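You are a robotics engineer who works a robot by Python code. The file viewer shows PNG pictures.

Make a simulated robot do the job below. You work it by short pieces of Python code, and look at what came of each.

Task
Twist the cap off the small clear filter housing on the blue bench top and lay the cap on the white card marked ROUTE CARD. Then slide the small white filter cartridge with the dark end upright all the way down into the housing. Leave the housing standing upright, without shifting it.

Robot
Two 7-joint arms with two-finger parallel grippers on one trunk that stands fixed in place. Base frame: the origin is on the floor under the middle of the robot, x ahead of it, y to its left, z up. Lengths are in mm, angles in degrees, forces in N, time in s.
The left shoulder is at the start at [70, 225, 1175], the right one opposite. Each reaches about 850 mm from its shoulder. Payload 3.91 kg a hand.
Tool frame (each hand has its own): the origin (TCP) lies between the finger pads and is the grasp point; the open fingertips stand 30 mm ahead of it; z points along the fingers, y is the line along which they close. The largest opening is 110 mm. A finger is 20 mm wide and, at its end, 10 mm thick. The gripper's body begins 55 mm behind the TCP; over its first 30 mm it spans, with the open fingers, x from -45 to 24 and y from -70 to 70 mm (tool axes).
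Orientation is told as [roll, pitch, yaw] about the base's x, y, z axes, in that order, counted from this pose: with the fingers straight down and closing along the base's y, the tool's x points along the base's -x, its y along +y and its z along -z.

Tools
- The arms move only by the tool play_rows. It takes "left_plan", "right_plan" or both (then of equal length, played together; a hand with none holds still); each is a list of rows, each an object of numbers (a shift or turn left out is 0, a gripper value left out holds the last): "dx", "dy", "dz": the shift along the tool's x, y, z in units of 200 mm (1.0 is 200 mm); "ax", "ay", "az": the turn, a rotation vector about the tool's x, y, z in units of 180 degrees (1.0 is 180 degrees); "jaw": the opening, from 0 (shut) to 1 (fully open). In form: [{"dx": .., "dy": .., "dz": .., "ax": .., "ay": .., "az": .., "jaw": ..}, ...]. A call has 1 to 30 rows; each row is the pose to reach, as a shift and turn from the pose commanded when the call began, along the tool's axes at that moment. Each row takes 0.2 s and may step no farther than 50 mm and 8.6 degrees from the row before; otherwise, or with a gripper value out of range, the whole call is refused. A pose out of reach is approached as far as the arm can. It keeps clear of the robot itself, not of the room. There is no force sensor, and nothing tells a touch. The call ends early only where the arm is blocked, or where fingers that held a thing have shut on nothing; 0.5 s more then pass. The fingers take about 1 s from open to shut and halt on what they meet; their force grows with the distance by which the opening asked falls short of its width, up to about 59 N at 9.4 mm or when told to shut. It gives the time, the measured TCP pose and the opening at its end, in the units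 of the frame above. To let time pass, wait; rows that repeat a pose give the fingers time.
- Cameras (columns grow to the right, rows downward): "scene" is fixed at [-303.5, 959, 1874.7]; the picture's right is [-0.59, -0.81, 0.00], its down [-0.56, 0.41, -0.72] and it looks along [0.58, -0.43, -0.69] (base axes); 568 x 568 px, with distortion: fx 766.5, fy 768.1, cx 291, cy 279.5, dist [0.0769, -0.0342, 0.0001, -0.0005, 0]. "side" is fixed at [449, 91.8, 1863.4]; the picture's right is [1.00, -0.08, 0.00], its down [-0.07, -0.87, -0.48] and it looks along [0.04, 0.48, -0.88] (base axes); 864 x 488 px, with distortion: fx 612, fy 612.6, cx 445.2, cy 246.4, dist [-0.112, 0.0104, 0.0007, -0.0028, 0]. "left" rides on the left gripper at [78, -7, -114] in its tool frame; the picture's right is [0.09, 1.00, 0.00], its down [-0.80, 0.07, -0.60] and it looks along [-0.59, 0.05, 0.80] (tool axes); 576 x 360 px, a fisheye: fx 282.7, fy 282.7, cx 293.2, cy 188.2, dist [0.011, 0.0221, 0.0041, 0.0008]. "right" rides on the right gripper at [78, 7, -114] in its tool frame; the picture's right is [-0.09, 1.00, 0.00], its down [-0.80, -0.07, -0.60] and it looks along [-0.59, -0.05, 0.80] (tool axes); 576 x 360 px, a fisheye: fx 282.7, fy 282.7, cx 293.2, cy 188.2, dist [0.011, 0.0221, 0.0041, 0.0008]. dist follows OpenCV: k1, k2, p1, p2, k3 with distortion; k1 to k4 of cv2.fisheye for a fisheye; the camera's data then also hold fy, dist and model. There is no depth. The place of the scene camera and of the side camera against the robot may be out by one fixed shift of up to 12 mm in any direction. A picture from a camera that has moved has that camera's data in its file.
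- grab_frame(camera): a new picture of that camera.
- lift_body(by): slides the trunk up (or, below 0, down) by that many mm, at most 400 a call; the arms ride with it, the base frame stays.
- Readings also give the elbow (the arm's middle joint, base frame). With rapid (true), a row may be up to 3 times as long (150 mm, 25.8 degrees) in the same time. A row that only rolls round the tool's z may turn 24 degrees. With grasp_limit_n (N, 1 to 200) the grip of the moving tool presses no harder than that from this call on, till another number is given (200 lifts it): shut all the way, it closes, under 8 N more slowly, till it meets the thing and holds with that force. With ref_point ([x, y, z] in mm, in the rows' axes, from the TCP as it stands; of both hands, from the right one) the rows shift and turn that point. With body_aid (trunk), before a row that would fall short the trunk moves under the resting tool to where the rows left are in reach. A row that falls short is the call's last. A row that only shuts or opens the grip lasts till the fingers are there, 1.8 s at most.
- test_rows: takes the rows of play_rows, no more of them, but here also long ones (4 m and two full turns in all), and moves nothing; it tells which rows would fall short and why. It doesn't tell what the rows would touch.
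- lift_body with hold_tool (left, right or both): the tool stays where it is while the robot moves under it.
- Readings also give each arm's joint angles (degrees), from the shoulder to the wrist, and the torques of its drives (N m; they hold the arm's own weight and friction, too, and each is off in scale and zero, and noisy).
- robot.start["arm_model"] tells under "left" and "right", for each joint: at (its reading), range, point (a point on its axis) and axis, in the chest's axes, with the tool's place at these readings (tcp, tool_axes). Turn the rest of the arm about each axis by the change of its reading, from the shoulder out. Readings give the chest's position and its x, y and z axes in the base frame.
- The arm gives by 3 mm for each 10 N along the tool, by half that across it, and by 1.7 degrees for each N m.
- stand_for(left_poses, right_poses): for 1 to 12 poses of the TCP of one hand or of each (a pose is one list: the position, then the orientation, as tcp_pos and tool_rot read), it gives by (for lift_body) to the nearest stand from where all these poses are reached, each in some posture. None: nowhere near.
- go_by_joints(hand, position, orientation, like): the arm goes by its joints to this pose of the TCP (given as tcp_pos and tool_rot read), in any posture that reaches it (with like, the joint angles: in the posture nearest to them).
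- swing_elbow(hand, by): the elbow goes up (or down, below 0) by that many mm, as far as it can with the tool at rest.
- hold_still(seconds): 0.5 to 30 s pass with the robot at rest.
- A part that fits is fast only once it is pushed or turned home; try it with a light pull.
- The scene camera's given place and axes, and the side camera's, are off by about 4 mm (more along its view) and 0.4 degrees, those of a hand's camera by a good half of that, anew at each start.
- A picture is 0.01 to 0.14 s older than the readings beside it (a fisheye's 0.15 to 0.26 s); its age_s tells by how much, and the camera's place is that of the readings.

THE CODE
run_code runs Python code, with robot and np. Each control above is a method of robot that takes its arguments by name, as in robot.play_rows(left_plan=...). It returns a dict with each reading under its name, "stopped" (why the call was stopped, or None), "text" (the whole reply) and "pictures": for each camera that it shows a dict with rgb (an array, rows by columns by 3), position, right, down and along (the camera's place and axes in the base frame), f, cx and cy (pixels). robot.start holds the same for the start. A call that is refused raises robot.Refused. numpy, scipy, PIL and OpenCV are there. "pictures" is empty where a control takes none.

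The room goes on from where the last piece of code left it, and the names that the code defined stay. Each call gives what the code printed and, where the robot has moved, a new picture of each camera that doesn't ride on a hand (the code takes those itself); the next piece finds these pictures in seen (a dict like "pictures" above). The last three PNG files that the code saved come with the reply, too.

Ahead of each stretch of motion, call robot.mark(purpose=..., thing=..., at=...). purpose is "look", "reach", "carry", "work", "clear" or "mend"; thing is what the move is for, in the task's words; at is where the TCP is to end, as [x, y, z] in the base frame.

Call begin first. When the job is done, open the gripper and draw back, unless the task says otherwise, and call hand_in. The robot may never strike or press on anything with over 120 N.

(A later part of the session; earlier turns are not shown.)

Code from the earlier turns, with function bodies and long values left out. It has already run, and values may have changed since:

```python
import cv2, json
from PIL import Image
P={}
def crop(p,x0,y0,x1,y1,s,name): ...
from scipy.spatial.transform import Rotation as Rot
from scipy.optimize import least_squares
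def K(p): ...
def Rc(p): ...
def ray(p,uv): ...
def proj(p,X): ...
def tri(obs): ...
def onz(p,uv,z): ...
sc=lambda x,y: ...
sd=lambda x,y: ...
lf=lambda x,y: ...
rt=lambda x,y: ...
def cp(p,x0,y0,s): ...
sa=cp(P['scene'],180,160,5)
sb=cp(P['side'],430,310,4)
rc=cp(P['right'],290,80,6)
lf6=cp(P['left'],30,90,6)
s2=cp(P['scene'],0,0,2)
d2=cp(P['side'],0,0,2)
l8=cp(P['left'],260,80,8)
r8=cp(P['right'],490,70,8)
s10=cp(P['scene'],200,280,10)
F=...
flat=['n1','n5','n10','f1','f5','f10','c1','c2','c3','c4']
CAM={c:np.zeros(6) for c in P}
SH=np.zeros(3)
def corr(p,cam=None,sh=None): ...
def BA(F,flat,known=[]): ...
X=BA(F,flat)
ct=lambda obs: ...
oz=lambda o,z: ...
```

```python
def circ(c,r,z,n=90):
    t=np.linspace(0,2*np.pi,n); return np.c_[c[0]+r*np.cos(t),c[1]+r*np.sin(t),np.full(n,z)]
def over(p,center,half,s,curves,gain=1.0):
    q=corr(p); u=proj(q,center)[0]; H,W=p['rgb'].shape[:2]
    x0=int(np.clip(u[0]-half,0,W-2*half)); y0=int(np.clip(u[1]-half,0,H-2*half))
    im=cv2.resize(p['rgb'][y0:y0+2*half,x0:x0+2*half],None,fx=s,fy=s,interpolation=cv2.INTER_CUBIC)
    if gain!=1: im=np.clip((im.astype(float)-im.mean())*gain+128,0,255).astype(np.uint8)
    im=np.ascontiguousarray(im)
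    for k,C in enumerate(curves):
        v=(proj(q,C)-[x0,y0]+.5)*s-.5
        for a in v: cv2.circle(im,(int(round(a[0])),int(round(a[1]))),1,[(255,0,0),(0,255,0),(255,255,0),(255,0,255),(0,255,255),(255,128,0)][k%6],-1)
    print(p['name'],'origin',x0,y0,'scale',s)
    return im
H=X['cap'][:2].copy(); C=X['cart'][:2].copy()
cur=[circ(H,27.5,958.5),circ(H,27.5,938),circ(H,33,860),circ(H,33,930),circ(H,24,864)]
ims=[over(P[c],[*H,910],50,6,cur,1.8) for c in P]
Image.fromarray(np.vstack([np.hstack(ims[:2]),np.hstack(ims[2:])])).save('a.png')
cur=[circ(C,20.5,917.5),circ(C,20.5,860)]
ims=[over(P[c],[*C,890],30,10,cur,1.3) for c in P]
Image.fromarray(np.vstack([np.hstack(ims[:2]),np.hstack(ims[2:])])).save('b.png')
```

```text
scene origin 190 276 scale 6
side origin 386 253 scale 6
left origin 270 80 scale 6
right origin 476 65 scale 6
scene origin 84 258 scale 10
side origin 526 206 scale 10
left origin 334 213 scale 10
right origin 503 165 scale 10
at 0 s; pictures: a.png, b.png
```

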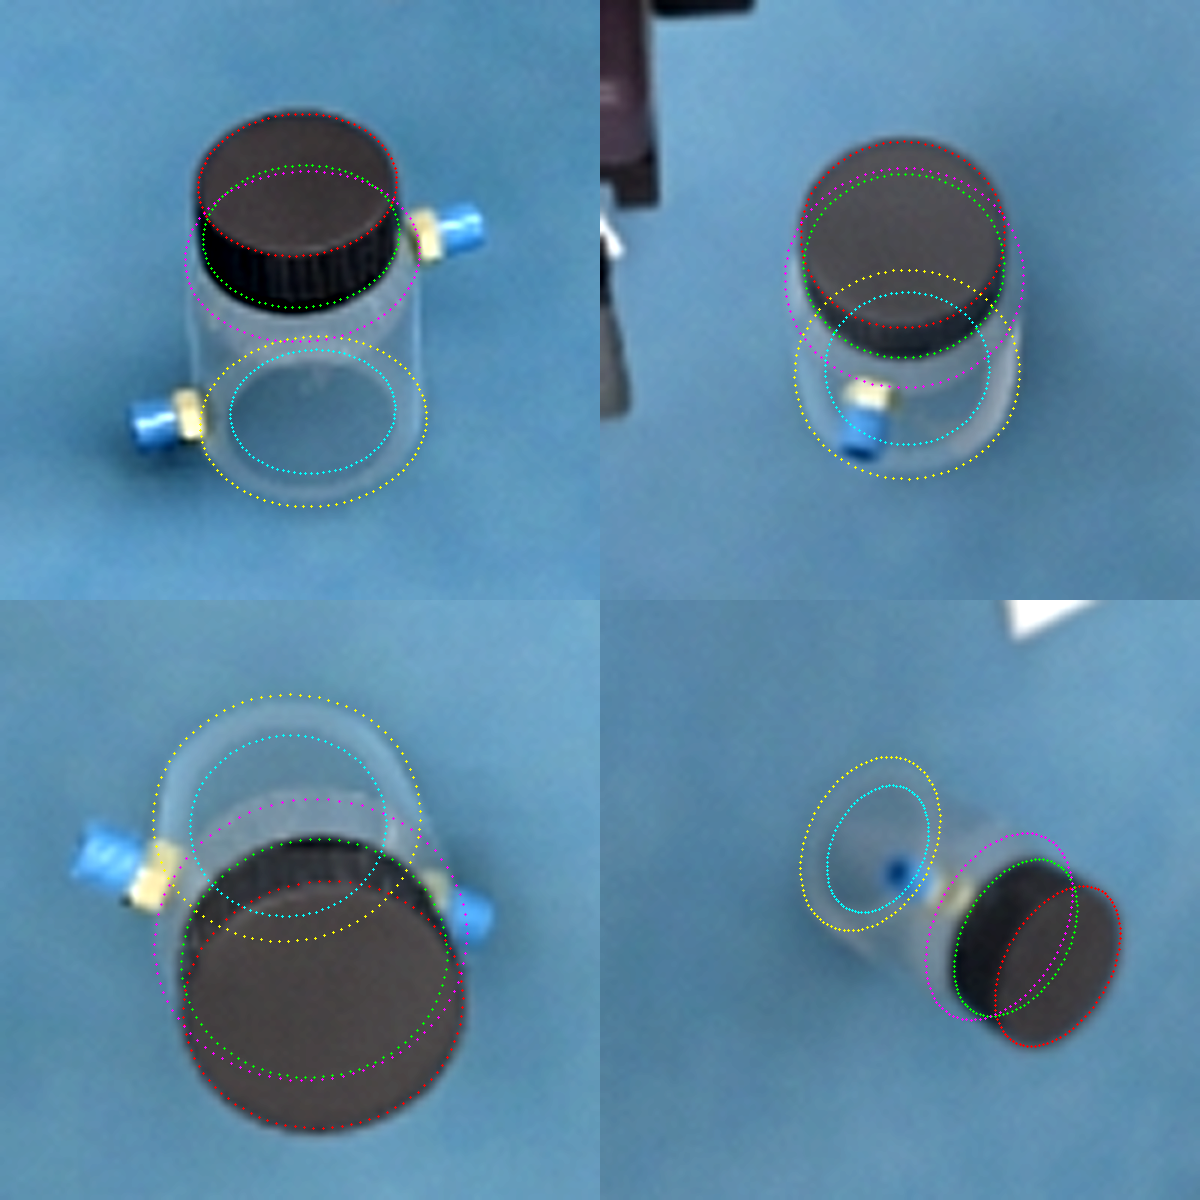

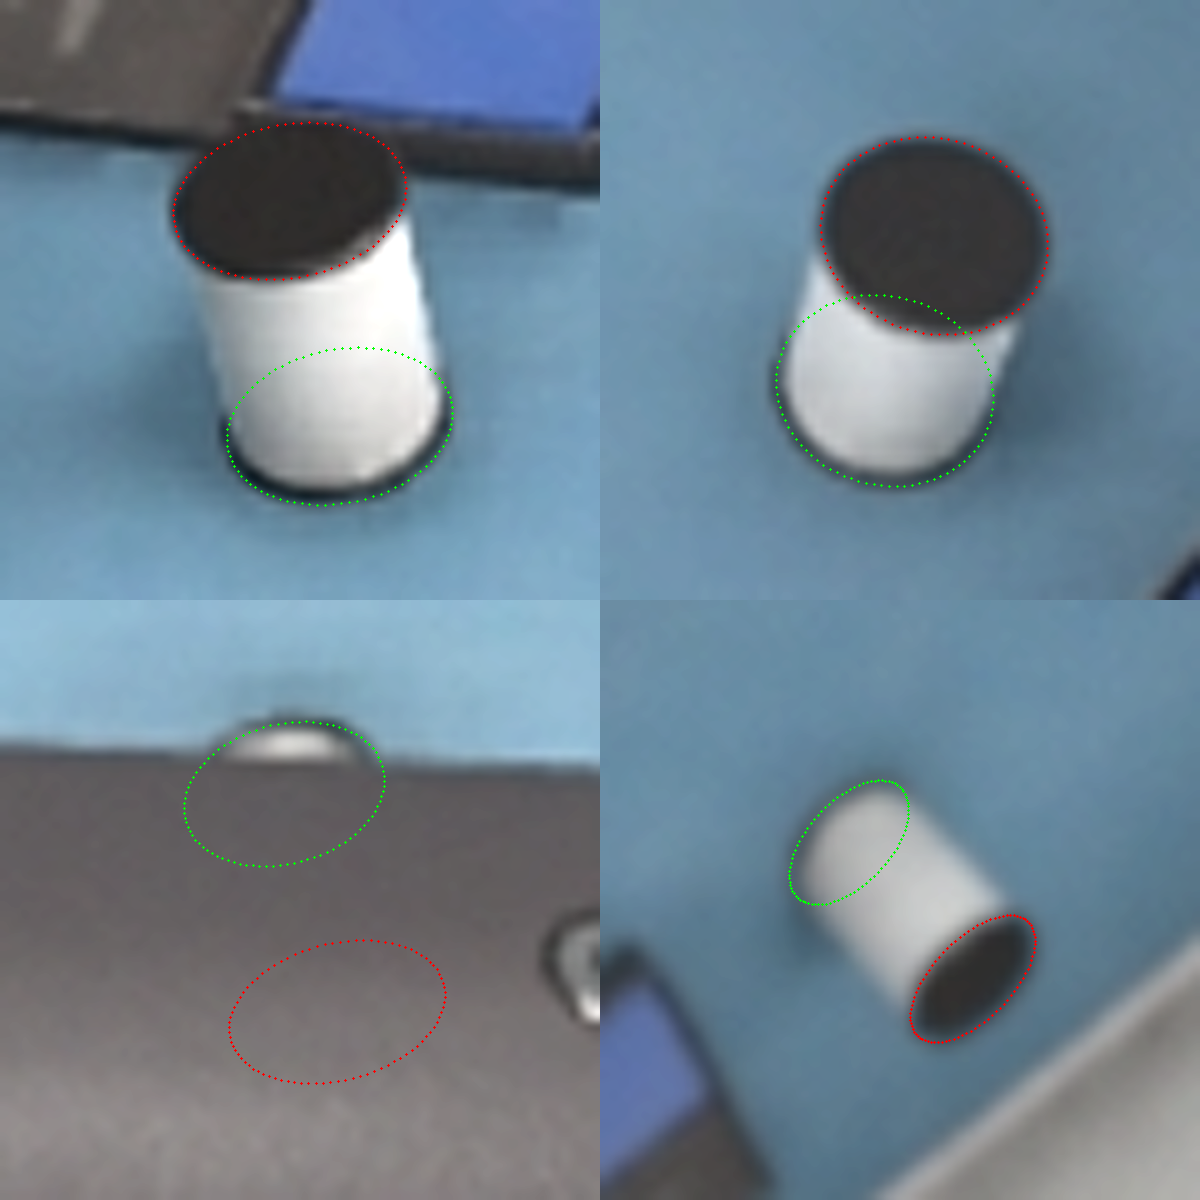

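```python
R0=np.diag([-1.,1,-1])
def rpy2R(r): return Rot.from_euler('xyz',r,degrees=True).as_matrix()@R0
def R2rpy(R): return Rot.from_matrix(R@R0.T).as_euler('xyz',degrees=True)
def Rdir(psi,th,up=True):
    psi,th=np.radians([psi,th])
    z=np.array([np.cos(th)*np.cos(psi),np.cos(th)*np.sin(psi),-np.sin(th)])
    x=np.array([np.sin(th)*np.cos(psi),np.sin(th)*np.sin(psi),np.cos(th)])*(1 if up else -1)
    return np.c_[x,np.cross(z,x),z]
def pose(p,R): return [float(v) for v in np.r_[p,R2rpy(R)]]
AM=robot.start['arm_model']
def fk(h,q,chest=(4,2,1175.8),pts=False):
    m=AM[h]; R=np.eye(3); t=np.zeros(3); PT=[]
    for i in range(7):
        a=np.array(m['axis'][i]); a/=np.linalg.norm(a); p=np.array(m['point'][i]); PT.append(R@p+t)
        Ri=Rot.from_rotvec(a*np.radians(q[i]-m['at'][i])).as_matrix()
        t=R@(p-Ri@p)+t; R=R@Ri
    CA=np.array(robot.start['chest axes']).T
    out=CA@(R@np.array(m['tcp'])+t)+chest, CA@R@np.array(m['tool_axes']).T
    return (out+([CA@p+chest for p in PT],)) if pts else out
def ik(h,p,R,q0,cz=1175.8,w=.02):
    lo,hi=np.array(AM[h]['range']).T
    def res(q):
        pp,RR=fk(h,q,(4,2,cz)); return np.r_[pp-p,np.degrees(Rot.from_matrix(RR@R.T).as_rotvec())*3,(q-q0)*w]
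    s=least_squares(res,np.clip(q0,lo+.1,hi-.1),bounds=(lo,hi)); return s.x,np.linalg.norm(s.fun[:6])
S=robot.start
for h in('left','right'): print(fk(h,S[h+'_joint angles'])[0],S[h+'_tcp_pos'])
for psi,th,sh in[(61,14,12),(61,14,6),(65,14,12),(61,18,10),(61,14,0)]:
    R=Rdir(psi,th); p=np.r_[H,900]-sh*R[:,2]
    print(psi,th,sh,robot.stand_for(right_poses=[pose(p,R)])['text'])
R=Rdir(61,14); p=np.r_[H,900]-10*R[:,2]
rng=np.random.default_rng(0)
for k in range(8):
    lo,hi=np.array(AM['right']['range']).T
    q0=np.array(S['right_joint angles']) if k==0 else rng.uniform(lo,hi)
    q,e=ik('right',p,R,q0,1030,.002); print(q.round(0),round(e,1),fk('right',q,(4,2,1030),True)[2][3].round())
for t in (30,35,40,45):
    R=Rdir(32,90-t); p=np.r_[C,905]-25*R[:,2]
    print(t,robot.stand_for(left_poses=[pose(p,R)])['text'])
```

```text
[ 391.01490229  461.79615878 1140.62332539] [393.9, 463.4, 1137.2]
[ 371.40281841   31.50175521 1217.83519466] [374.1, 34.6, 1214.8]
61 14 12 by: None
61 14 6 by: None
65 14 12 by: None
61 18 10 by: None
61 14 0 by: None
[ 28. -23. -62.  75.   2. -21. 172.] 132.0 [206. -92. 798.]
[  74.  -23.  -89.   61.   -4.  -19. -103.] 63.2 [328. -90. 956.]
[ 170.  147.  123.  136.   -0.   -9. -171.] 433.8 [  36. -375.  772.]
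[  74.  -23.  -89.   61.   -4.  -19. -103.] 63.2 [328. -90. 956.]
[-66. 147.  51. 132.  32. -22. 172.] 491.8 [ 313. -376. 1125.]
[  74.  -23.  -89.   61.   -4.  -19. -103.] 63.2 [328. -90. 956.]
[-66. 147.  71. 123.  -1.  -9. -70.] 365.0 [ 312. -373. 1131.]
[  74.  -23.  -89.   61.   -4.  -19. -103.] 63.2 [328. -90. 956.]
30 by: None
35 by: -100.0
40 by: -100.0
45 by: -100.0
at 0 s; pictures: scene, side
```

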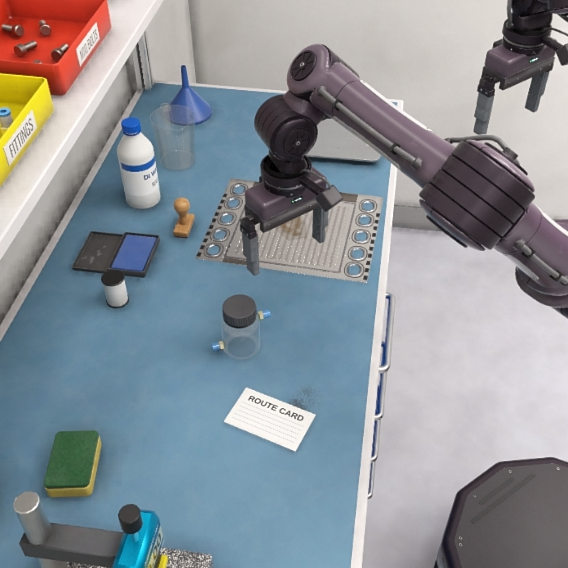

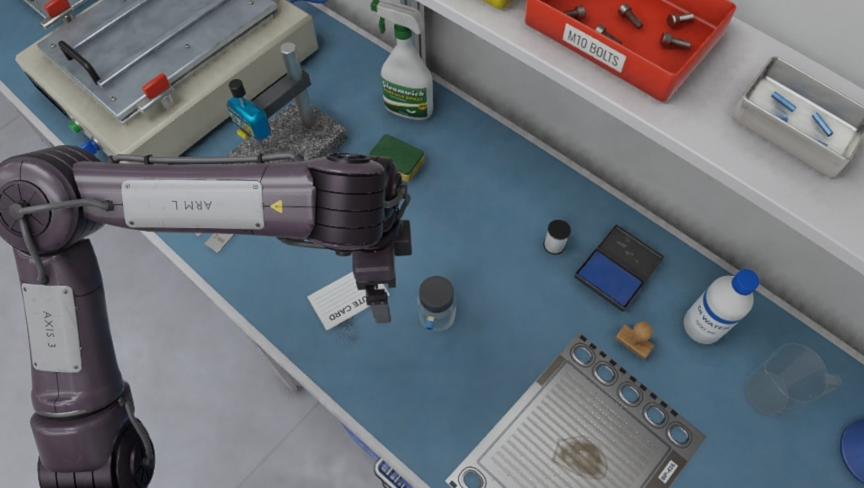

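```python
from scipy.optimize import minimize
lo,hi=np.array(AM['right']['range']).T
for cz in (900,930,960,1000,1050,1100,1175):
    tgt=np.r_[H,925.]
    def f(q):
        p,R=fk('right',q,(4,2,cz)); return np.linalg.norm(p+30*R[:,2]-tgt)
    best=min((minimize(f,np.array([74,-22,-89,61,0,0,-100.])+rng.normal(0,3,7)*[1,0,1,1,1,1,1],bounds=list(zip(lo,hi))) for k in range(2)),key=lambda s:s.fun)
    p,R,PT=fk('right',best.x,(4,2,cz),True)
    print(cz,round(best.fun,1),best.x.round(0),'z',R[:,2].round(2),'elbow',PT[3].round())
for d in (140,120,110,100,95,90,85,80,75,70,65):
    out=[]
    for psi,th in[(77,0),(77,5),(77,10)]:
        R=Rdir(psi,th); p=np.r_[H,925]-d*R[:,2]
        out.append(robot.stand_for(right_poses=[pose(p,R)])['text'])
    print(d,out)
```

```text
900 29.1 [ 94. -23. -90.  58.   0.  -3. -99.] z [0.22 0.98 0.01] elbow [338. -90. 917.]
930 28.9 [  89.  -23.  -90.   58.    0.   -3. -107.] z [ 0.21  0.98 -0.  ] elbow [339. -90. 927.]
960 29.3 [  85.  -23.  -90.   58.    0.   -3. -103.] z [ 0.22  0.98 -0.02] elbow [338. -90. 937.]
1000 30.5 [  79.  -23.  -90.   57.    0.   -3. -102.] z [ 0.22  0.97 -0.04] elbow [334. -90. 950.]
1050 33.3 [  73.  -23.  -90.   56.    0.   -3. -100.] z [ 0.23  0.97 -0.07] elbow [326. -90. 970.]
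1100 37.9 [  66.  -23.  -90.   54.    0.   -3. -102.] z [ 0.25  0.96 -0.11] elbow [316. -90. 992.]
1175 48.3 [  58.  -23.  -90.   51.    0.   -3. -106.] z [ 0.27  0.95 -0.17] elbow [ 298.  -90. 1033.]
code8:15: UserWarning: Gimbal lock detected. Setting third angle to zero since it is not possible to uniquely determine all angles.
  out.append(robot.stand_for(right_poses=[pose(p,R)])['text'])
140 ['by: -200.0', 'by: -200.0', 'by: -200.0']
120 ['by: -200.0', 'by: -200.0', 'by: -200.0']
110 ['by: -200.0', 'by: -200.0', 'by: -200.0']
100 ['by: -200.0', 'by: -200.0', 'by: -200.0']
95 ['by: -200.0', 'by: -200.0', 'by: -200.0']
90 ['by: -200.0', 'by: -200.0', 'by: -200.0']
85 ['by: -200.0', 'by: -200.0', 'by: -200.0']
80 ['by: -200.0', 'by: -200.0', 'by: -200.0']
75 ['by: -200.0', 'by: -200.0', 'by: -200.0']
70 ['by: -200.0', 'by: -200.0', 'by: None']
65 ['by: None', 'by: None', 'by: None']
at 0 s; pictures: scene, side
```

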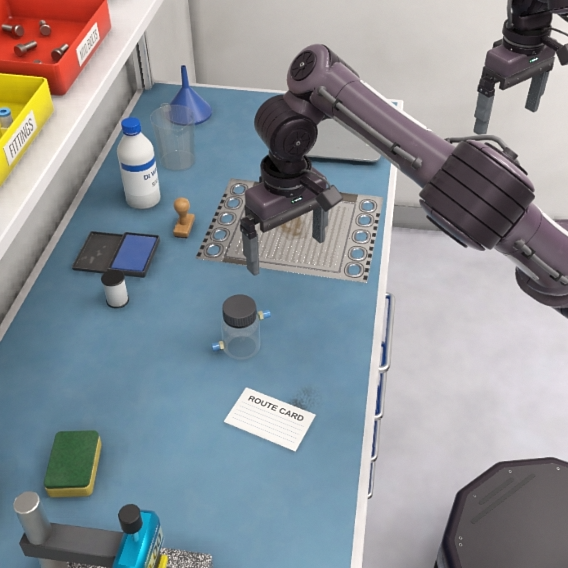

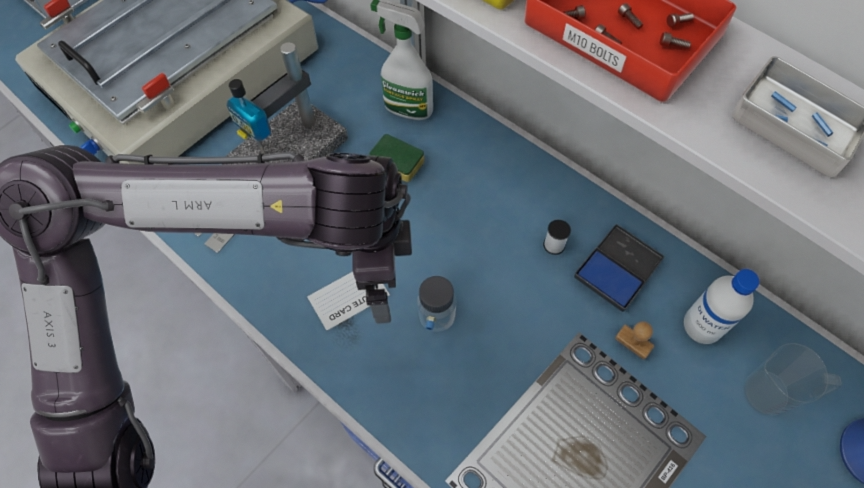

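```python
def Rz(a): return Rot.from_euler('z',a,degrees=True).as_matrix()
q=np.array(S['left_joint angles'])
for cz in (1150,1100,1050,1000,976):
    q,e=ik('left',np.array([391,461.8,1140.6]),R0,q,cz); print(cz,q.round(0),round(e,1))
for p in [(470,505,1020),(470,505,971),(314,555,1000),(314,555,893)]:
    q,e=ik('left',np.array(p),R0,q,976); print(p,q.round(0),round(e,1),fk('left',q,(4,2,976),True)[2][3].round())
R=Rdir(76,4); pr=np.r_[H,923]-70*R[:,2]
print(robot.stand_for(right_poses=[pose(pr,R)]*4,left_poses=[pose(np.array(p),R0) for p in [(394,463,1137),(470,505,1020),(470,505,971),(314,555,893)]])['text'])
qa=np.array(S['right_joint angles']); qb,e=ik('right',pr-60*R[:,2],R,np.array([82,-20,-90,60,0,0,-100.]),976); print(qb.round(),e)
prev=None;acc=0
for s in np.linspace(0,1,11):
    p,RR=fk('right',qa+(qb-qa)*s,(4,2,976))
    if prev is not None: acc+=np.degrees(Rot.from_matrix(RR@prev.T).magnitude())
    prev=RR; print(p.round(),RR[:,2].round(2),RR[:,0].round(2),round(acc))
```

```text
1150 [ -1. 141.   2.  95. -84.  50.  99.] 0.0
1100 [  0. 147.  -1.  91. -84.  57.  95.] 9.7
1050 [  6. 147.   0.  89. -84.  57.  95.] 33.3
1000 [  9. 147.   2.  86. -84.  58.  95.] 56.4
976 [ 11. 147.   3.  85. -84.  58.  95.] 67.3
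(470, 505, 1020) [-18. 147.   4.  68. -84.  57.  87.] 20.0 [ 167.  387. 1210.]
(470, 505, 971) [-24. 147.   4.  67. -84.  58.  86.] 0.7 [ 193.  387. 1198.]
(314, 555, 1000) [  7. 147. -21.  88. -84.  57.  77.] 3.6 [  57.  394. 1224.]
(314, 555, 893) [ 14. 135. -25. 100. -75.  42.  90.] 0.0 [  38.  443. 1181.]
by: -200.0
[ 83.  -8. -88.  80.  -4. -13. -96.] 0.005310511399676746
[ 371.   32. 1018.] [ 0. -0. -1.] [-1. -0. -0.] 0
[394.  66. 985.] [ 0.02  0.07 -1.  ] [-0.82 -0.57 -0.06] 35
[410. 107. 954.] [ 0.04  0.17 -0.98] [-0.36 -0.92 -0.17] 69
[417. 153. 928.] [ 0.03  0.3  -0.95] [ 0.19 -0.94 -0.29] 102
[418. 200. 908.] [ 0.02  0.45 -0.89] [ 0.66 -0.68 -0.33] 133
[415. 247. 897.] [-0.    0.59 -0.8 ] [ 0.93 -0.29 -0.22] 163
[411. 290. 895.] [-0.01  0.73 -0.68] [1.   0.06 0.05] 190
[408. 326. 900.] [ 0.    0.85 -0.53] [0.89 0.24 0.39] 216
[411. 354. 911.] [ 0.05  0.93 -0.37] [0.65 0.25 0.72] 240
[421. 372. 923.] [ 0.13  0.97 -0.21] [0.35 0.15 0.93] 262
[438. 380. 932.] [ 0.24  0.97 -0.07] [0.02 0.07 1.  ] 283
at 0 s; pictures: scene, side
```

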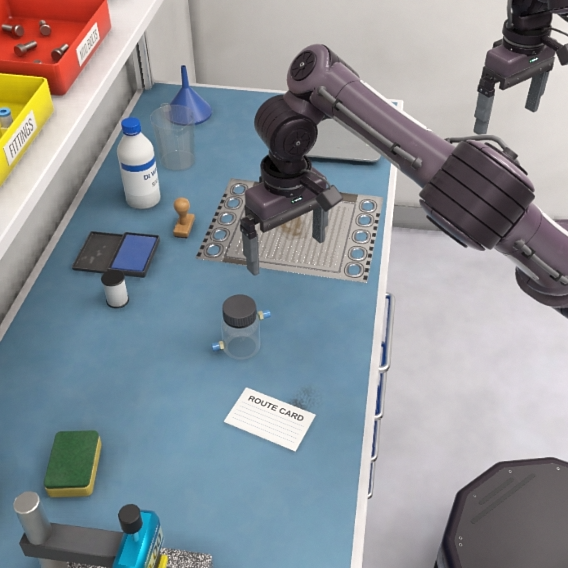

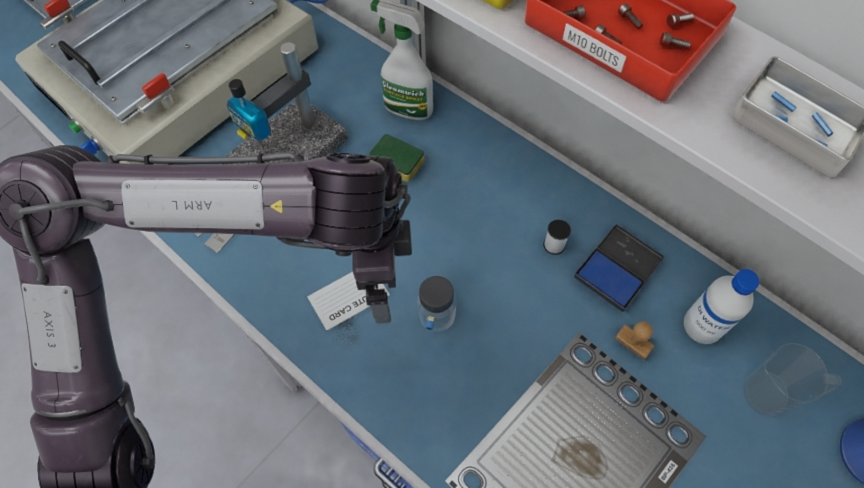

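```python
lo,hi=np.array(AM['left']['range']).T
def ikfree(h,p,z,q0,cz,w=.05):
    # position + tool z only; keep away from limits
    def res(q6):
        q=np.r_[q6,0]; pp,RR=fk(h,q,(4,2,cz))
        m=np.minimum(q6-lo[:6],hi[:6]-q6)
        return np.r_[pp-p,(RR[:,2]-z)*200,w*np.maximum(0,25-m)]
    s=least_squares(res,np.clip(q0[:6],lo[:6]+.1,hi[:6]-.1),bounds=(lo[:6],hi[:6]),max_nfev=150); return s.x,np.linalg.norm(s.fun[:6])
for cz in (976,1026):
  for p in [(467,503,1025),(467,503,974)]:
    sols=[]
    for k in range(14):
        q,e=ikfree('left',np.array(p),np.array([0,0,-1.]),rng.uniform(lo,hi) if k else np.array(S['left_joint angles']),cz)
        if e<1.5 and not any(np.abs(q-s).max()<8 for s in sols):
            sols.append(q); print(cz,p,q.round(),round(e,1),fk('left',np.r_[q,0],(4,2,cz),True)[2][3].round())
```

```text
976 (467, 503, 974) [-23. 147.   4.  68. -84.  58.] 1.3 [ 188.  387. 1200.]
976 (467, 503, 974) [150.   8. 126.  75.  62.  68.] 0.0 [ 230.  285. 1224.]
1026 (467, 503, 1025) [150.   9. 127.  75.  62.  68.] 0.0 [ 230.  285. 1274.]
1026 (467, 503, 974) [-21. 145.  -0.  79. -69.  55.] 0.0 [ 177.  397. 1248.]
1026 (467, 503, 974) [144.   6. 124.  81.  60.  59.] 0.0 [ 254.  270. 1260.]
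at 0 s; pictures: none, as the robot has not moved
```

```python
ST=dict(robot.start)
def cur(h): return np.array(ST[h+'_tcp_pos'],float),rpy2R(ST[h+'_tool_rot'])
def rows(h,path,jaws=None,base=None):
    p0,Ra=cur(h) if base is None else base; out=[]
    for i,(p,R) in enumerate(path):
        d=Ra.T@(p-p0)/200; a=Rot.from_matrix(Ra.T@R).as_rotvec()/np.pi
        r=dict(zip(['dx','dy','dz','ax','ay','az'],map(float,np.r_[d,a])))
        if jaws is not None and jaws[i] is not None: r['jaw']=float(np.clip(jaws[i]/110,0,1))
        out.append(r)
    return out
def steps(h,path):
    pp=[cur(h)]+list(path)
    return round(max(np.linalg.norm(a[0]-b[0]) for a,b in zip(pp,pp[1:])),1),round(max(np.degrees(Rot.from_matrix(a[1].T@b[1]).magnitude()) for a,b in zip(pp,pp[1:])),1)
def upd(r):
    ST.update({k:v for k,v in r.items() if k!='pictures'}); print(r['text']); return r
def snap(c):
    p=robot.grab_frame(camera=c)['pictures'][c]; p['name']=c; return p
DROP=160
RR_=Rdir(76,5); port=np.array([453.7,456.3,925.7]); pu=(port[:2]-H)/np.linalg.norm(port[:2]-H)
pin=np.r_[H+pu*45,922.]
pre=pin-65*RR_[:,2]+[0,0,DROP]
qb,e=ik('right',pre+[-2.7,-3,3],RR_,np.array([78,-10,-90,75,0,0,-100.])); print(pre,qb.round(),e)
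N=44
v=np.minimum(1,np.minimum(np.arange(N)+1,N-np.arange(N))/3.); s=np.cumsum(v)/v.sum()
pr0,_=cur('right'); pl0,_=cur('left')
pathR=[];pathL=[]
for t in s:
    p,R=fk('right',qa+(qb-qa)*t)
    u,sg,vt=np.linalg.svd(R); R=u@vt
    w=1-(1-t)**1.5
    pathR.append((pr0+(pre-pr0)*[w,w,1-(1-t)**2.5],R))
    pathL.append((pl0+(np.r_[H,1137]-pl0)*t,Rz(-250*t)@R0))
print(steps('right',pathR),steps('left',pathL))
print(robot.test_rows(left_plan=rows('left',pathL[1::2]),right_plan=rows('right',pathR[1::2]))['text'])
full=pathR[1::2]+[(pre+d*RR_[:,2],RR_) for d in (20,30,35,38,41,44,47)]
print(robot.test_rows(right_plan=rows('right',full))['text'])
```

```text
[ 440.12456124  399.9060322  1087.66512328] [  79.  -12.  -91.   75.   -2.  -12. -100.] 0.0025214042477181837
(np.float64(14.9), np.float64(8.4)) (np.float64(2.1), np.float64(6.0))
left hand would fall short: row 16, 17, 18, 19, 20, 21, 22 (row 16: joint 5, 7 at its end (1 is at the shoulder); short by 2.0 mm and 96.0 degrees; another posture of the arm reaches the last pose; with body_aid the robot looks for a place from which the rows are in reach)
right hand would fall short: row 13 (row 13: the arm would meet the robot's body; short by 14.0 mm and 279.0 degrees; another posture of the arm reaches the last pose; with body_aid the robot looks for a place from which the rows are in reach)
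right hand would fall short: row 13, 24, 29 (row 13: the arm would meet the robot's body; short by 14.0 mm and 279.0 degrees; no clear posture reaches the last pose from here; with body_aid the robot looks for a place from which the rows are in reach)
at 0 s; pictures: scene, side
```

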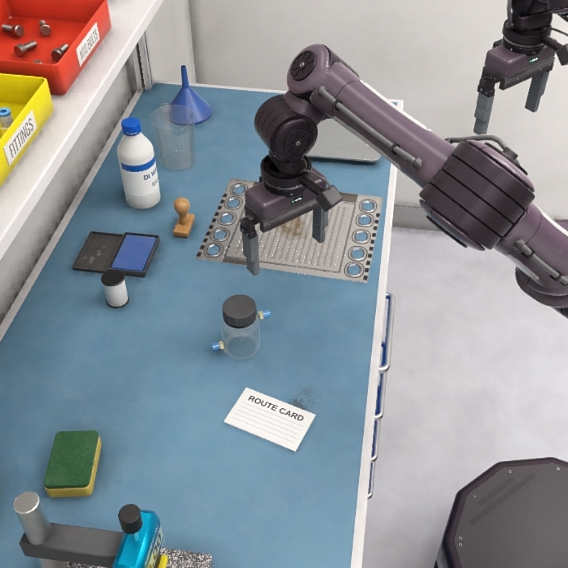

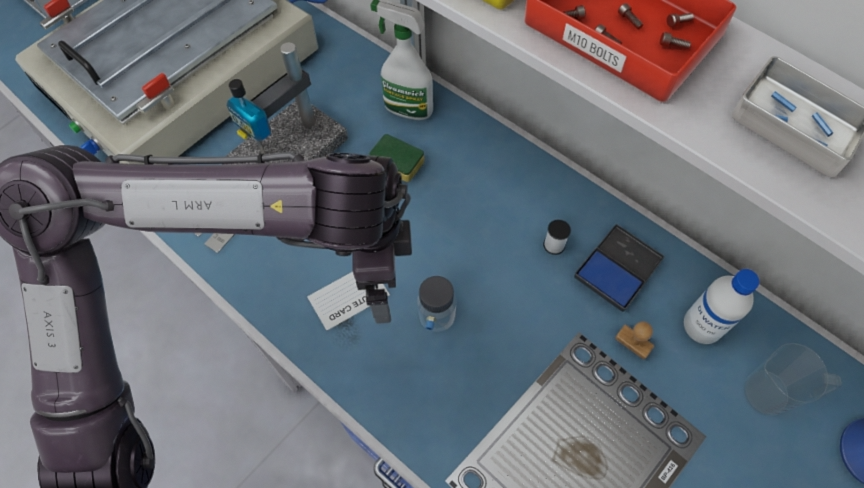

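```python
def rows(h,path,jaws=None,base=None):
    p0,Ra=cur(h) if base is None else base; out=[]; prev=np.zeros(3)
    for i,(p,R) in enumerate(path):
        d=Ra.T@(p-p0)/200; a=Rot.from_matrix(Ra.T@R).as_rotvec()/np.pi
        n=np.linalg.norm(a)
        if n>1e-6: a=min([a+k*2*a/n for k in(-1,0,1)],key=lambda b:np.linalg.norm(b-prev))
        prev=a
        r=dict(zip(['dx','dy','dz','ax','ay','az'],map(float,np.r_[d,a])))
        if jaws is not None and jaws[i] is not None: r['jaw']=float(np.clip(jaws[i]/110,0,1))
        out.append(r)
    return out
jl=list(110-26*s); jr=list(110-74*s)
print(robot.test_rows(left_plan=rows('left',pathL[1::2],jl[1::2]),right_plan=rows('right',pathR[1::2],jr[1::2]))['text'])
fullR=pathR[1::2]+[(pre+d*RR_[:,2],RR_) for d in (20,30,35,38,41,44,47)]
fullL=pathL[1::2]+[(np.r_[H,973+DROP],pathL[-1][1])]*7
print(robot.test_rows(left_plan=rows('left',fullL,jl[1::2]+[60]*7),right_plan=rows('right',fullR,jr[1::2]+[30]*7))['text'])
```

```text
every row is in reach
right hand would fall short: row 28, 29 (row 28: the arm would meet the robot's body; short by 3.0 mm and 0.0 degrees; no clear posture reaches the last pose from here; with body_aid the robot looks for a place from which the rows are in reach)
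at 0 s; pictures: scene, side
```

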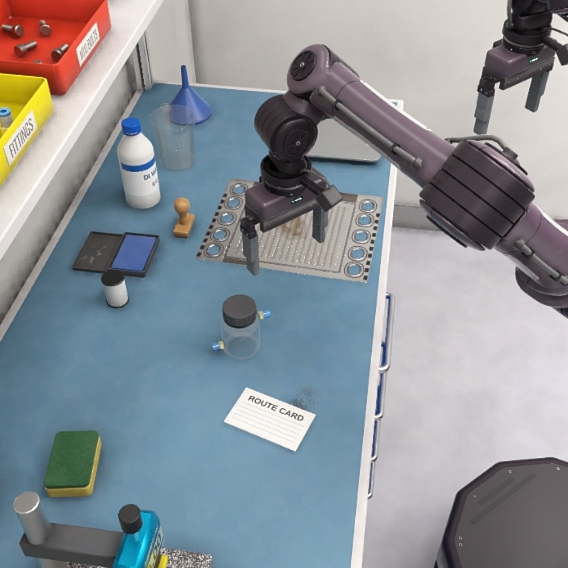

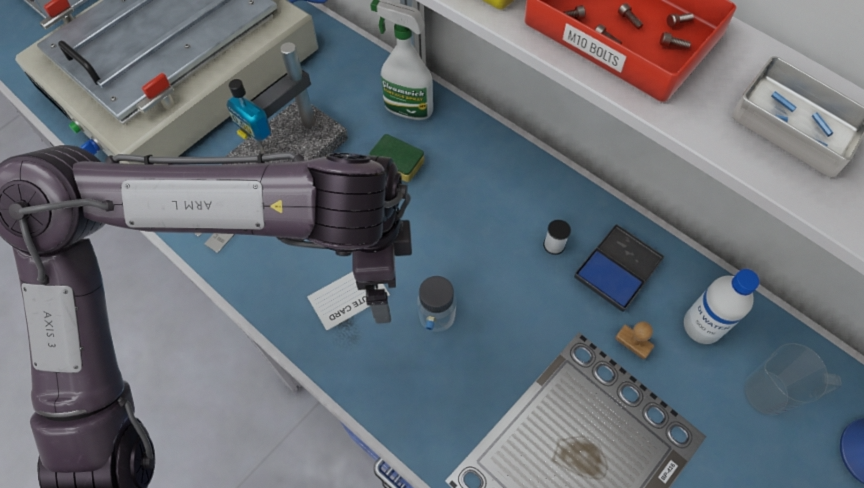

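```python
idx=list(range(3,44,4))
for d,zl in[(40,973),(40,971),(42,973)]:
    fR=[pathR[i] for i in idx]+[(pre+d*RR_[:,2],RR_)]*19
    fL=[pathL[i] for i in idx]+[(np.r_[H,zl+DROP],Rz(-250+a)@R0) for a in np.linspace(0,325,19)]
    print(d,zl,robot.test_rows(left_plan=rows('left',fL,[jl[i] for i in idx]+[84]+[56]*18),right_plan=rows('right',fR,[jr[i] for i in idx]+[36]+[11]*18))['text'])
```

```text
40 973 every row is in reach
40 971 every row is in reach
42 973 every row is in reach
at 0 s; pictures: scene, side
```

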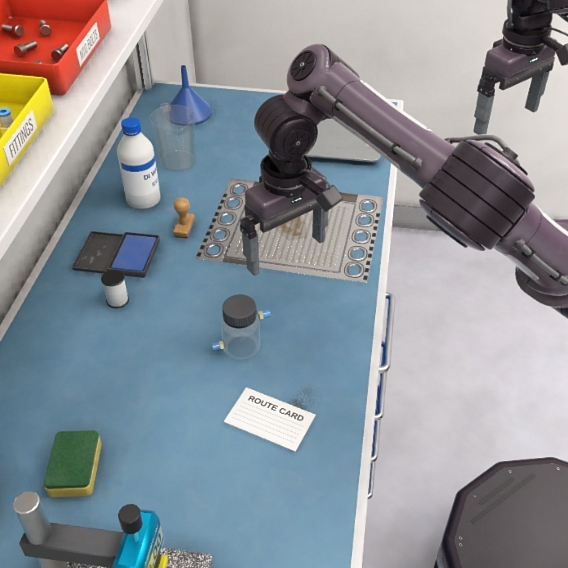

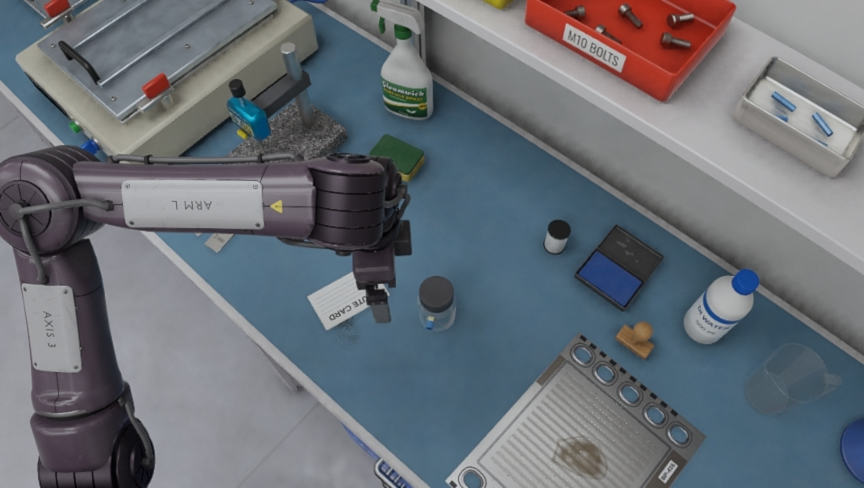

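```python
robot.mark(purpose='reach',thing='filter housing: cap (left hand) and its side fitting (right hand)',at=[float(H[0]),float(H[1]),972.])
r=upd(robot.play_rows(left_plan=rows('left',pathL[:24],jl[:24]),right_plan=rows('right',pathR[:24],jr[:24])))
P1={c:snap(c) for c in('left','right')}; S1=dict(ST)
if not r['stopped'] and steps('right',pathR[24:])[1]<8.6:
    r=upd(robot.play_rows(left_plan=rows('left',pathL[24:],jl[24:]),right_plan=rows('right',pathR[24:],jr[24:])))
    P2={c:snap(c) for c in('left','right','scene','side')}; S2=dict(ST)
    Image.fromarray(np.vstack([P2['left']['rgb'],P2['right']['rgb']])).resize((1152,1440),Image.BICUBIC).save('b.png')
else: print('paused',steps('right',pathR[24:]))
Image.fromarray(np.vstack([P1['left']['rgb'],P1['right']['rgb']])).resize((1152,1440),Image.BICUBIC).save('a.png')
```

```text
clock: 6.1
left_tcp_pos: [435.8, 485.1, 1139.5]
left_tool_rot: [-0.3, 0.0, -136.7]
left_gripper_width: 97.3
left_joint angles: [-10.6, 145.8, -3.1, 88.7, -70.3, 54.5, -33.7]
left_joint torques: [11.13, 9.34, 3.22, -6.22, -0.03, 0.02, -0.02]
left_elbow: [135.3, 395.5, 1413.2]
right_tcp_pos: [418.7, 286.1, 1109.5]
right_tool_rot: [-41.5, -7.0, 174.8]
right_gripper_width: 70.0
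right_joint angles: [136.4, -11.4, -122.5, 82.4, -0.1, 32.0, 51.6]
right_joint torques: [13.8, 5.21, 4.89, -6.12, 1.01, -0.61, 0.24]
right_elbow: [277.6, -150.3, 1377.2]
left joints allow a turn about the tool's z of: [140.0, -210.0]
right joints allow a turn about the tool's z of: [180.0, -10.0]
trunk travel left (down, up): [-670.0, 270.0]
chest position: [2.5, 2.3, 1174.2]
chest axes: [[1.0, 0.0, -0.0035], [0.0, 1.0, -0.0023], [0.0035, 0.0023, 1.0]]
clock: 10.4
left_tcp_pos: [468.4, 506.0, 1136.4]
left_tool_rot: [-0.2, 0.1, 109.9]
left_gripper_width: 84.1
left_joint angles: [-19.7, 147.1, -2.1, 78.0, -69.2, 57.6, -150.6]
left_joint torques: [12.21, 9.65, 2.7, -6.72, 0.07, 0.09, 0.01]
left_elbow: [175.6, 388.7, 1406.0]
right_tcp_pos: [439.8, 402.1, 1086.8]
right_tool_rot: [1.2, 84.7, -102.6]
right_gripper_width: 36.3
right_joint angles: [100.7, -16.4, -113.6, 74.5, 13.6, -13.9, -71.6]
right_joint torques: [16.3, 0.12, 7.41, -1.76, 2.17, -0.45, 0.1]
right_elbow: [349.0, -124.1, 1220.1]
left joints allow a turn about the tool's z of: [20.0, -330.0]
right joints allow a turn about the tool's z of: [150.0, -20.0]
trunk travel left (down, up): [-670.0, 270.0]
chest position: [5.0, 3.5, 1175.4]
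chest axes: [[1.0, 0.0, -0.0041], [0.0, 1.0, -0.0028], [0.0041, 0.0028, 1.0]]
at 10 s; pictures: scene, side, b.png, a.png
```

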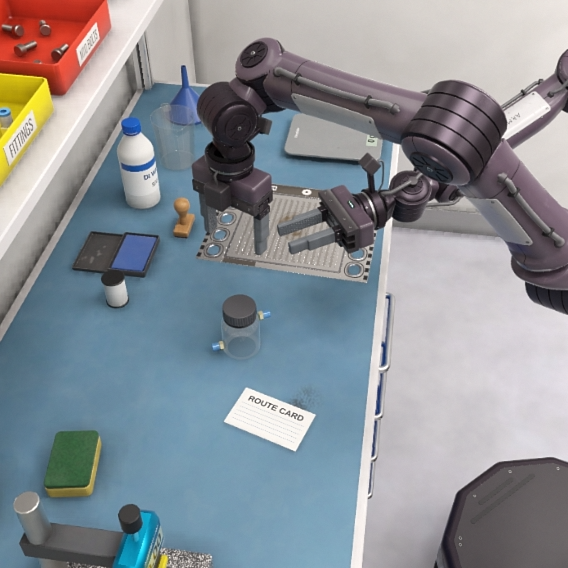

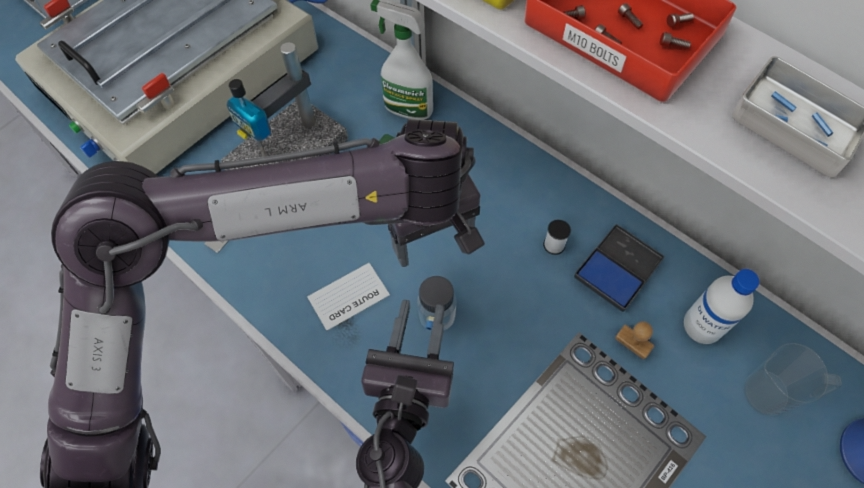

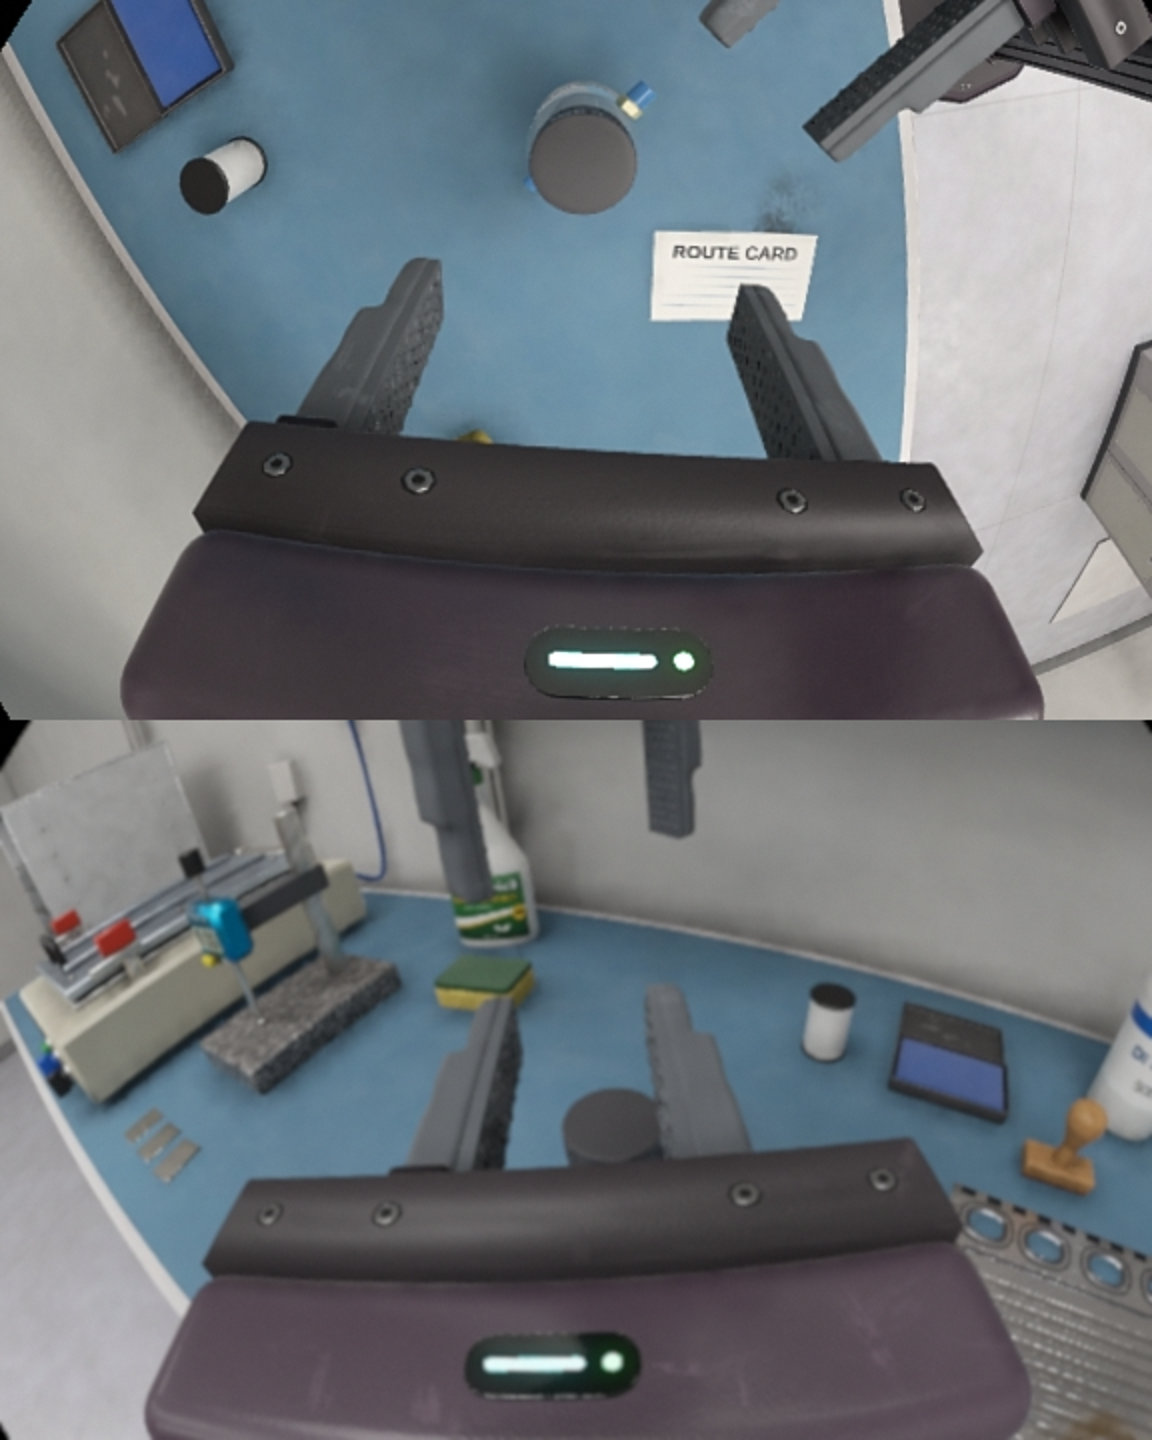

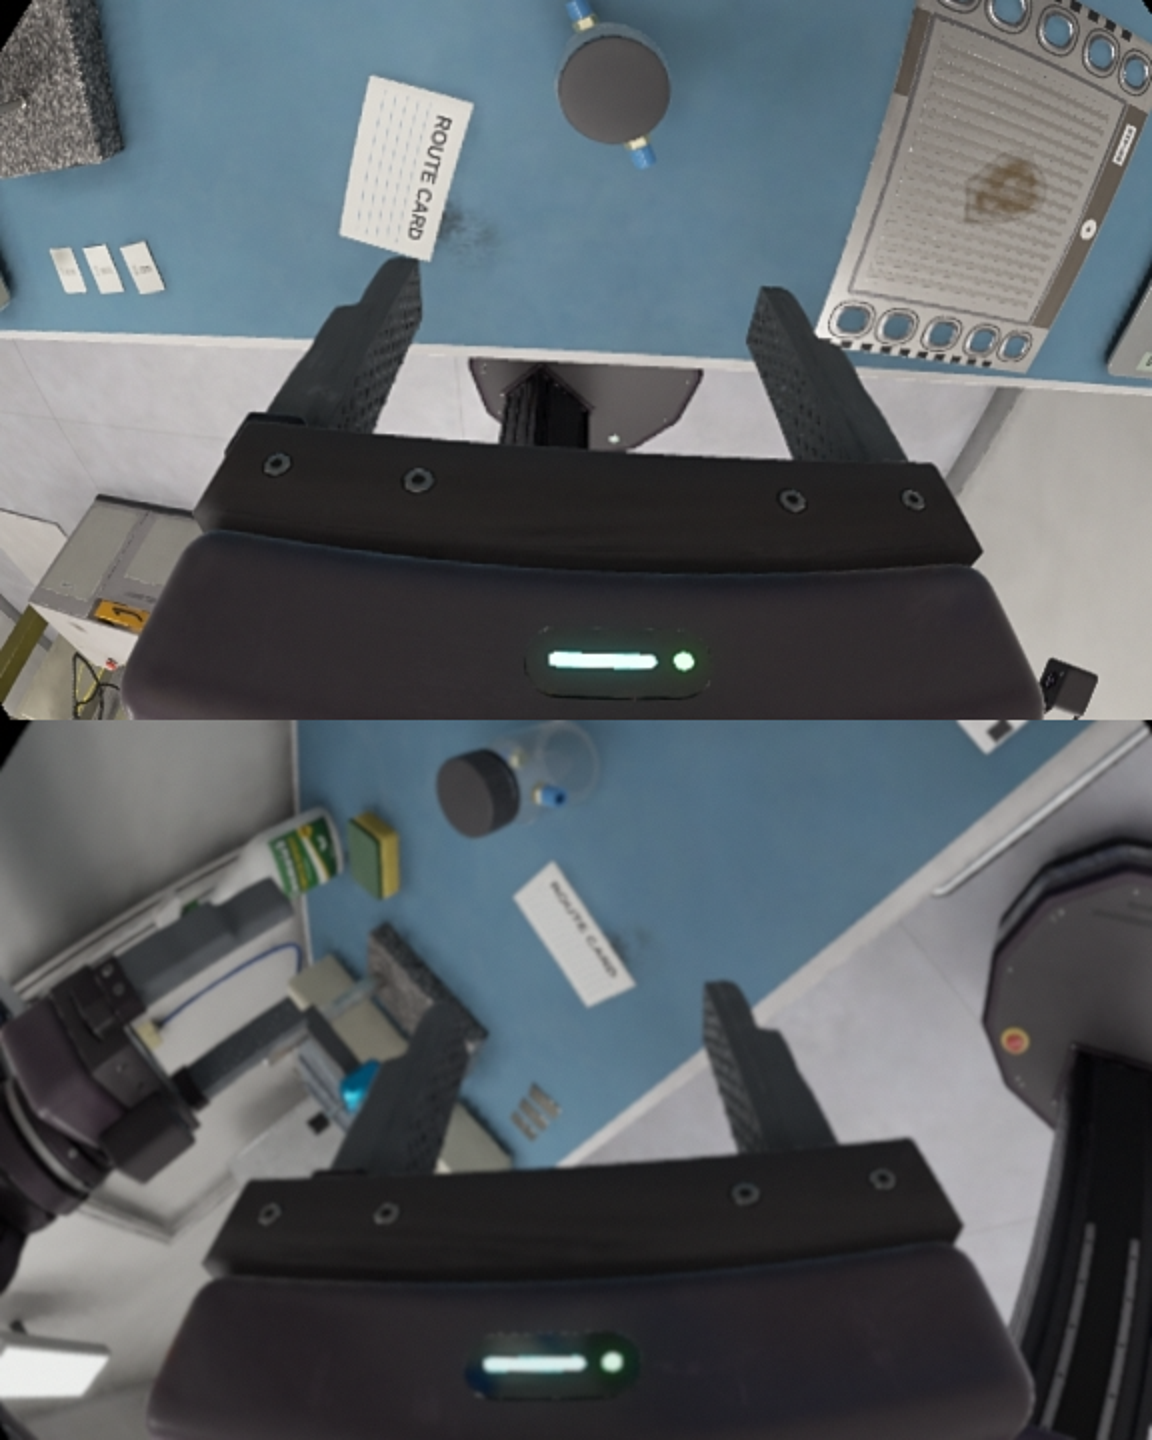

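```python
l1=cp(P1['left'],0,0,2); r1=cp(P1['right'],0,-360,2); l2=cp(P2['left'],0,0,2); r2=cp(P2['right'],0,-360,2)
F['c1']+=[l1(474,102),r1(552,861),l2(654,231)]
F['c2']+=[l1(430,261),r1(635,985),l2(817,235)]
F['c3']+=[l1(340,235),r1(589,1007),l2(802,320)]
F['c4']+=[l1(371,75),r1(513,897),l2(651,320)]
F['cap']+=[l1(613,89),l2(583,164),r1(465,797),r2(612,1124)]
F['cart']+=[l2(203,185),r2(832,996)]
F['port']=[s10(705,335),sd(558,510),l8(190,330),r8(287,322),r1(559,798),l2(647,88),l1(647,165)]
X=BA(F,flat)
H=X['cap'][:2].copy(); C=X['cart'][:2].copy(); zc=X['cap'][2]
cv=[circ(H,28.2,zc),circ(H,28.2,zc-21),np.linspace(np.r_[H,X['port'][2]],X['port'],11)]
ims=[over(p,[*H,940],50,5,cv,1.5) for p in [P['left'],P1['left'],P2['left'],P1['right'],P2['right'],P2['scene']]]
Image.fromarray(np.vstack([np.hstack(ims[:3]),np.hstack(ims[3:])])).save('a.png')
```

```text
rms 1.6455443093061537 bench 860.2 0.5 shift [-0.9  6.7  2.6]
scene [-2.46  2.66 -4.76  0.14  0.05  0.3 ]
side [ 1.05  1.77 -7.12 -0.23  0.13  0.03]
left [-0.48  2.53 -3.7   0.18  0.33 -0.39]
right [-1.49  0.09 -3.54 -0.06  0.13  0.15]
n1 [473.9 218.  861.1] [0.5 0.5 0.7]
n5 [532.5 154.2 861.2] [0.7 0.6 0.7]
n10 [604.6  73.8 861.7] [0.8 0.7 0.8]
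f1 [722.2 441.  861.5] [0.8 0.7 0.7]
f5 [780.8 375.8 861.6] [1.  0.8 0.8]
f10 [853.1 294.7 861.5] [1.1 0.8 0.8]
c1 [388.5 553.9 860.9] [0.3 0.3 0.6]
c2 [275.5 493.8 861. ] [0.4 0.4 0.5]
c3 [239.2 561.3 861.2] [0.5 0.4 0.6]
c4 [352.6 621.4 861.3] [0.3 0.4 0.6]
cap [470.5 507.6 958.2] [0.2 0.2 0.4]
cart [705.  628.  918.2] [0.7 0.7 0.8]
port [454.2 457.5 926.6] [0.2 0.2 0.5]
left origin 271 91 scale 5
left origin 256 0 scale 5
left origin 241 27 scale 5
right origin 193 0 scale 5
right origin 255 162 scale 5
scene origin 189 264 scale 5
at 10 s; pictures: a.png
```

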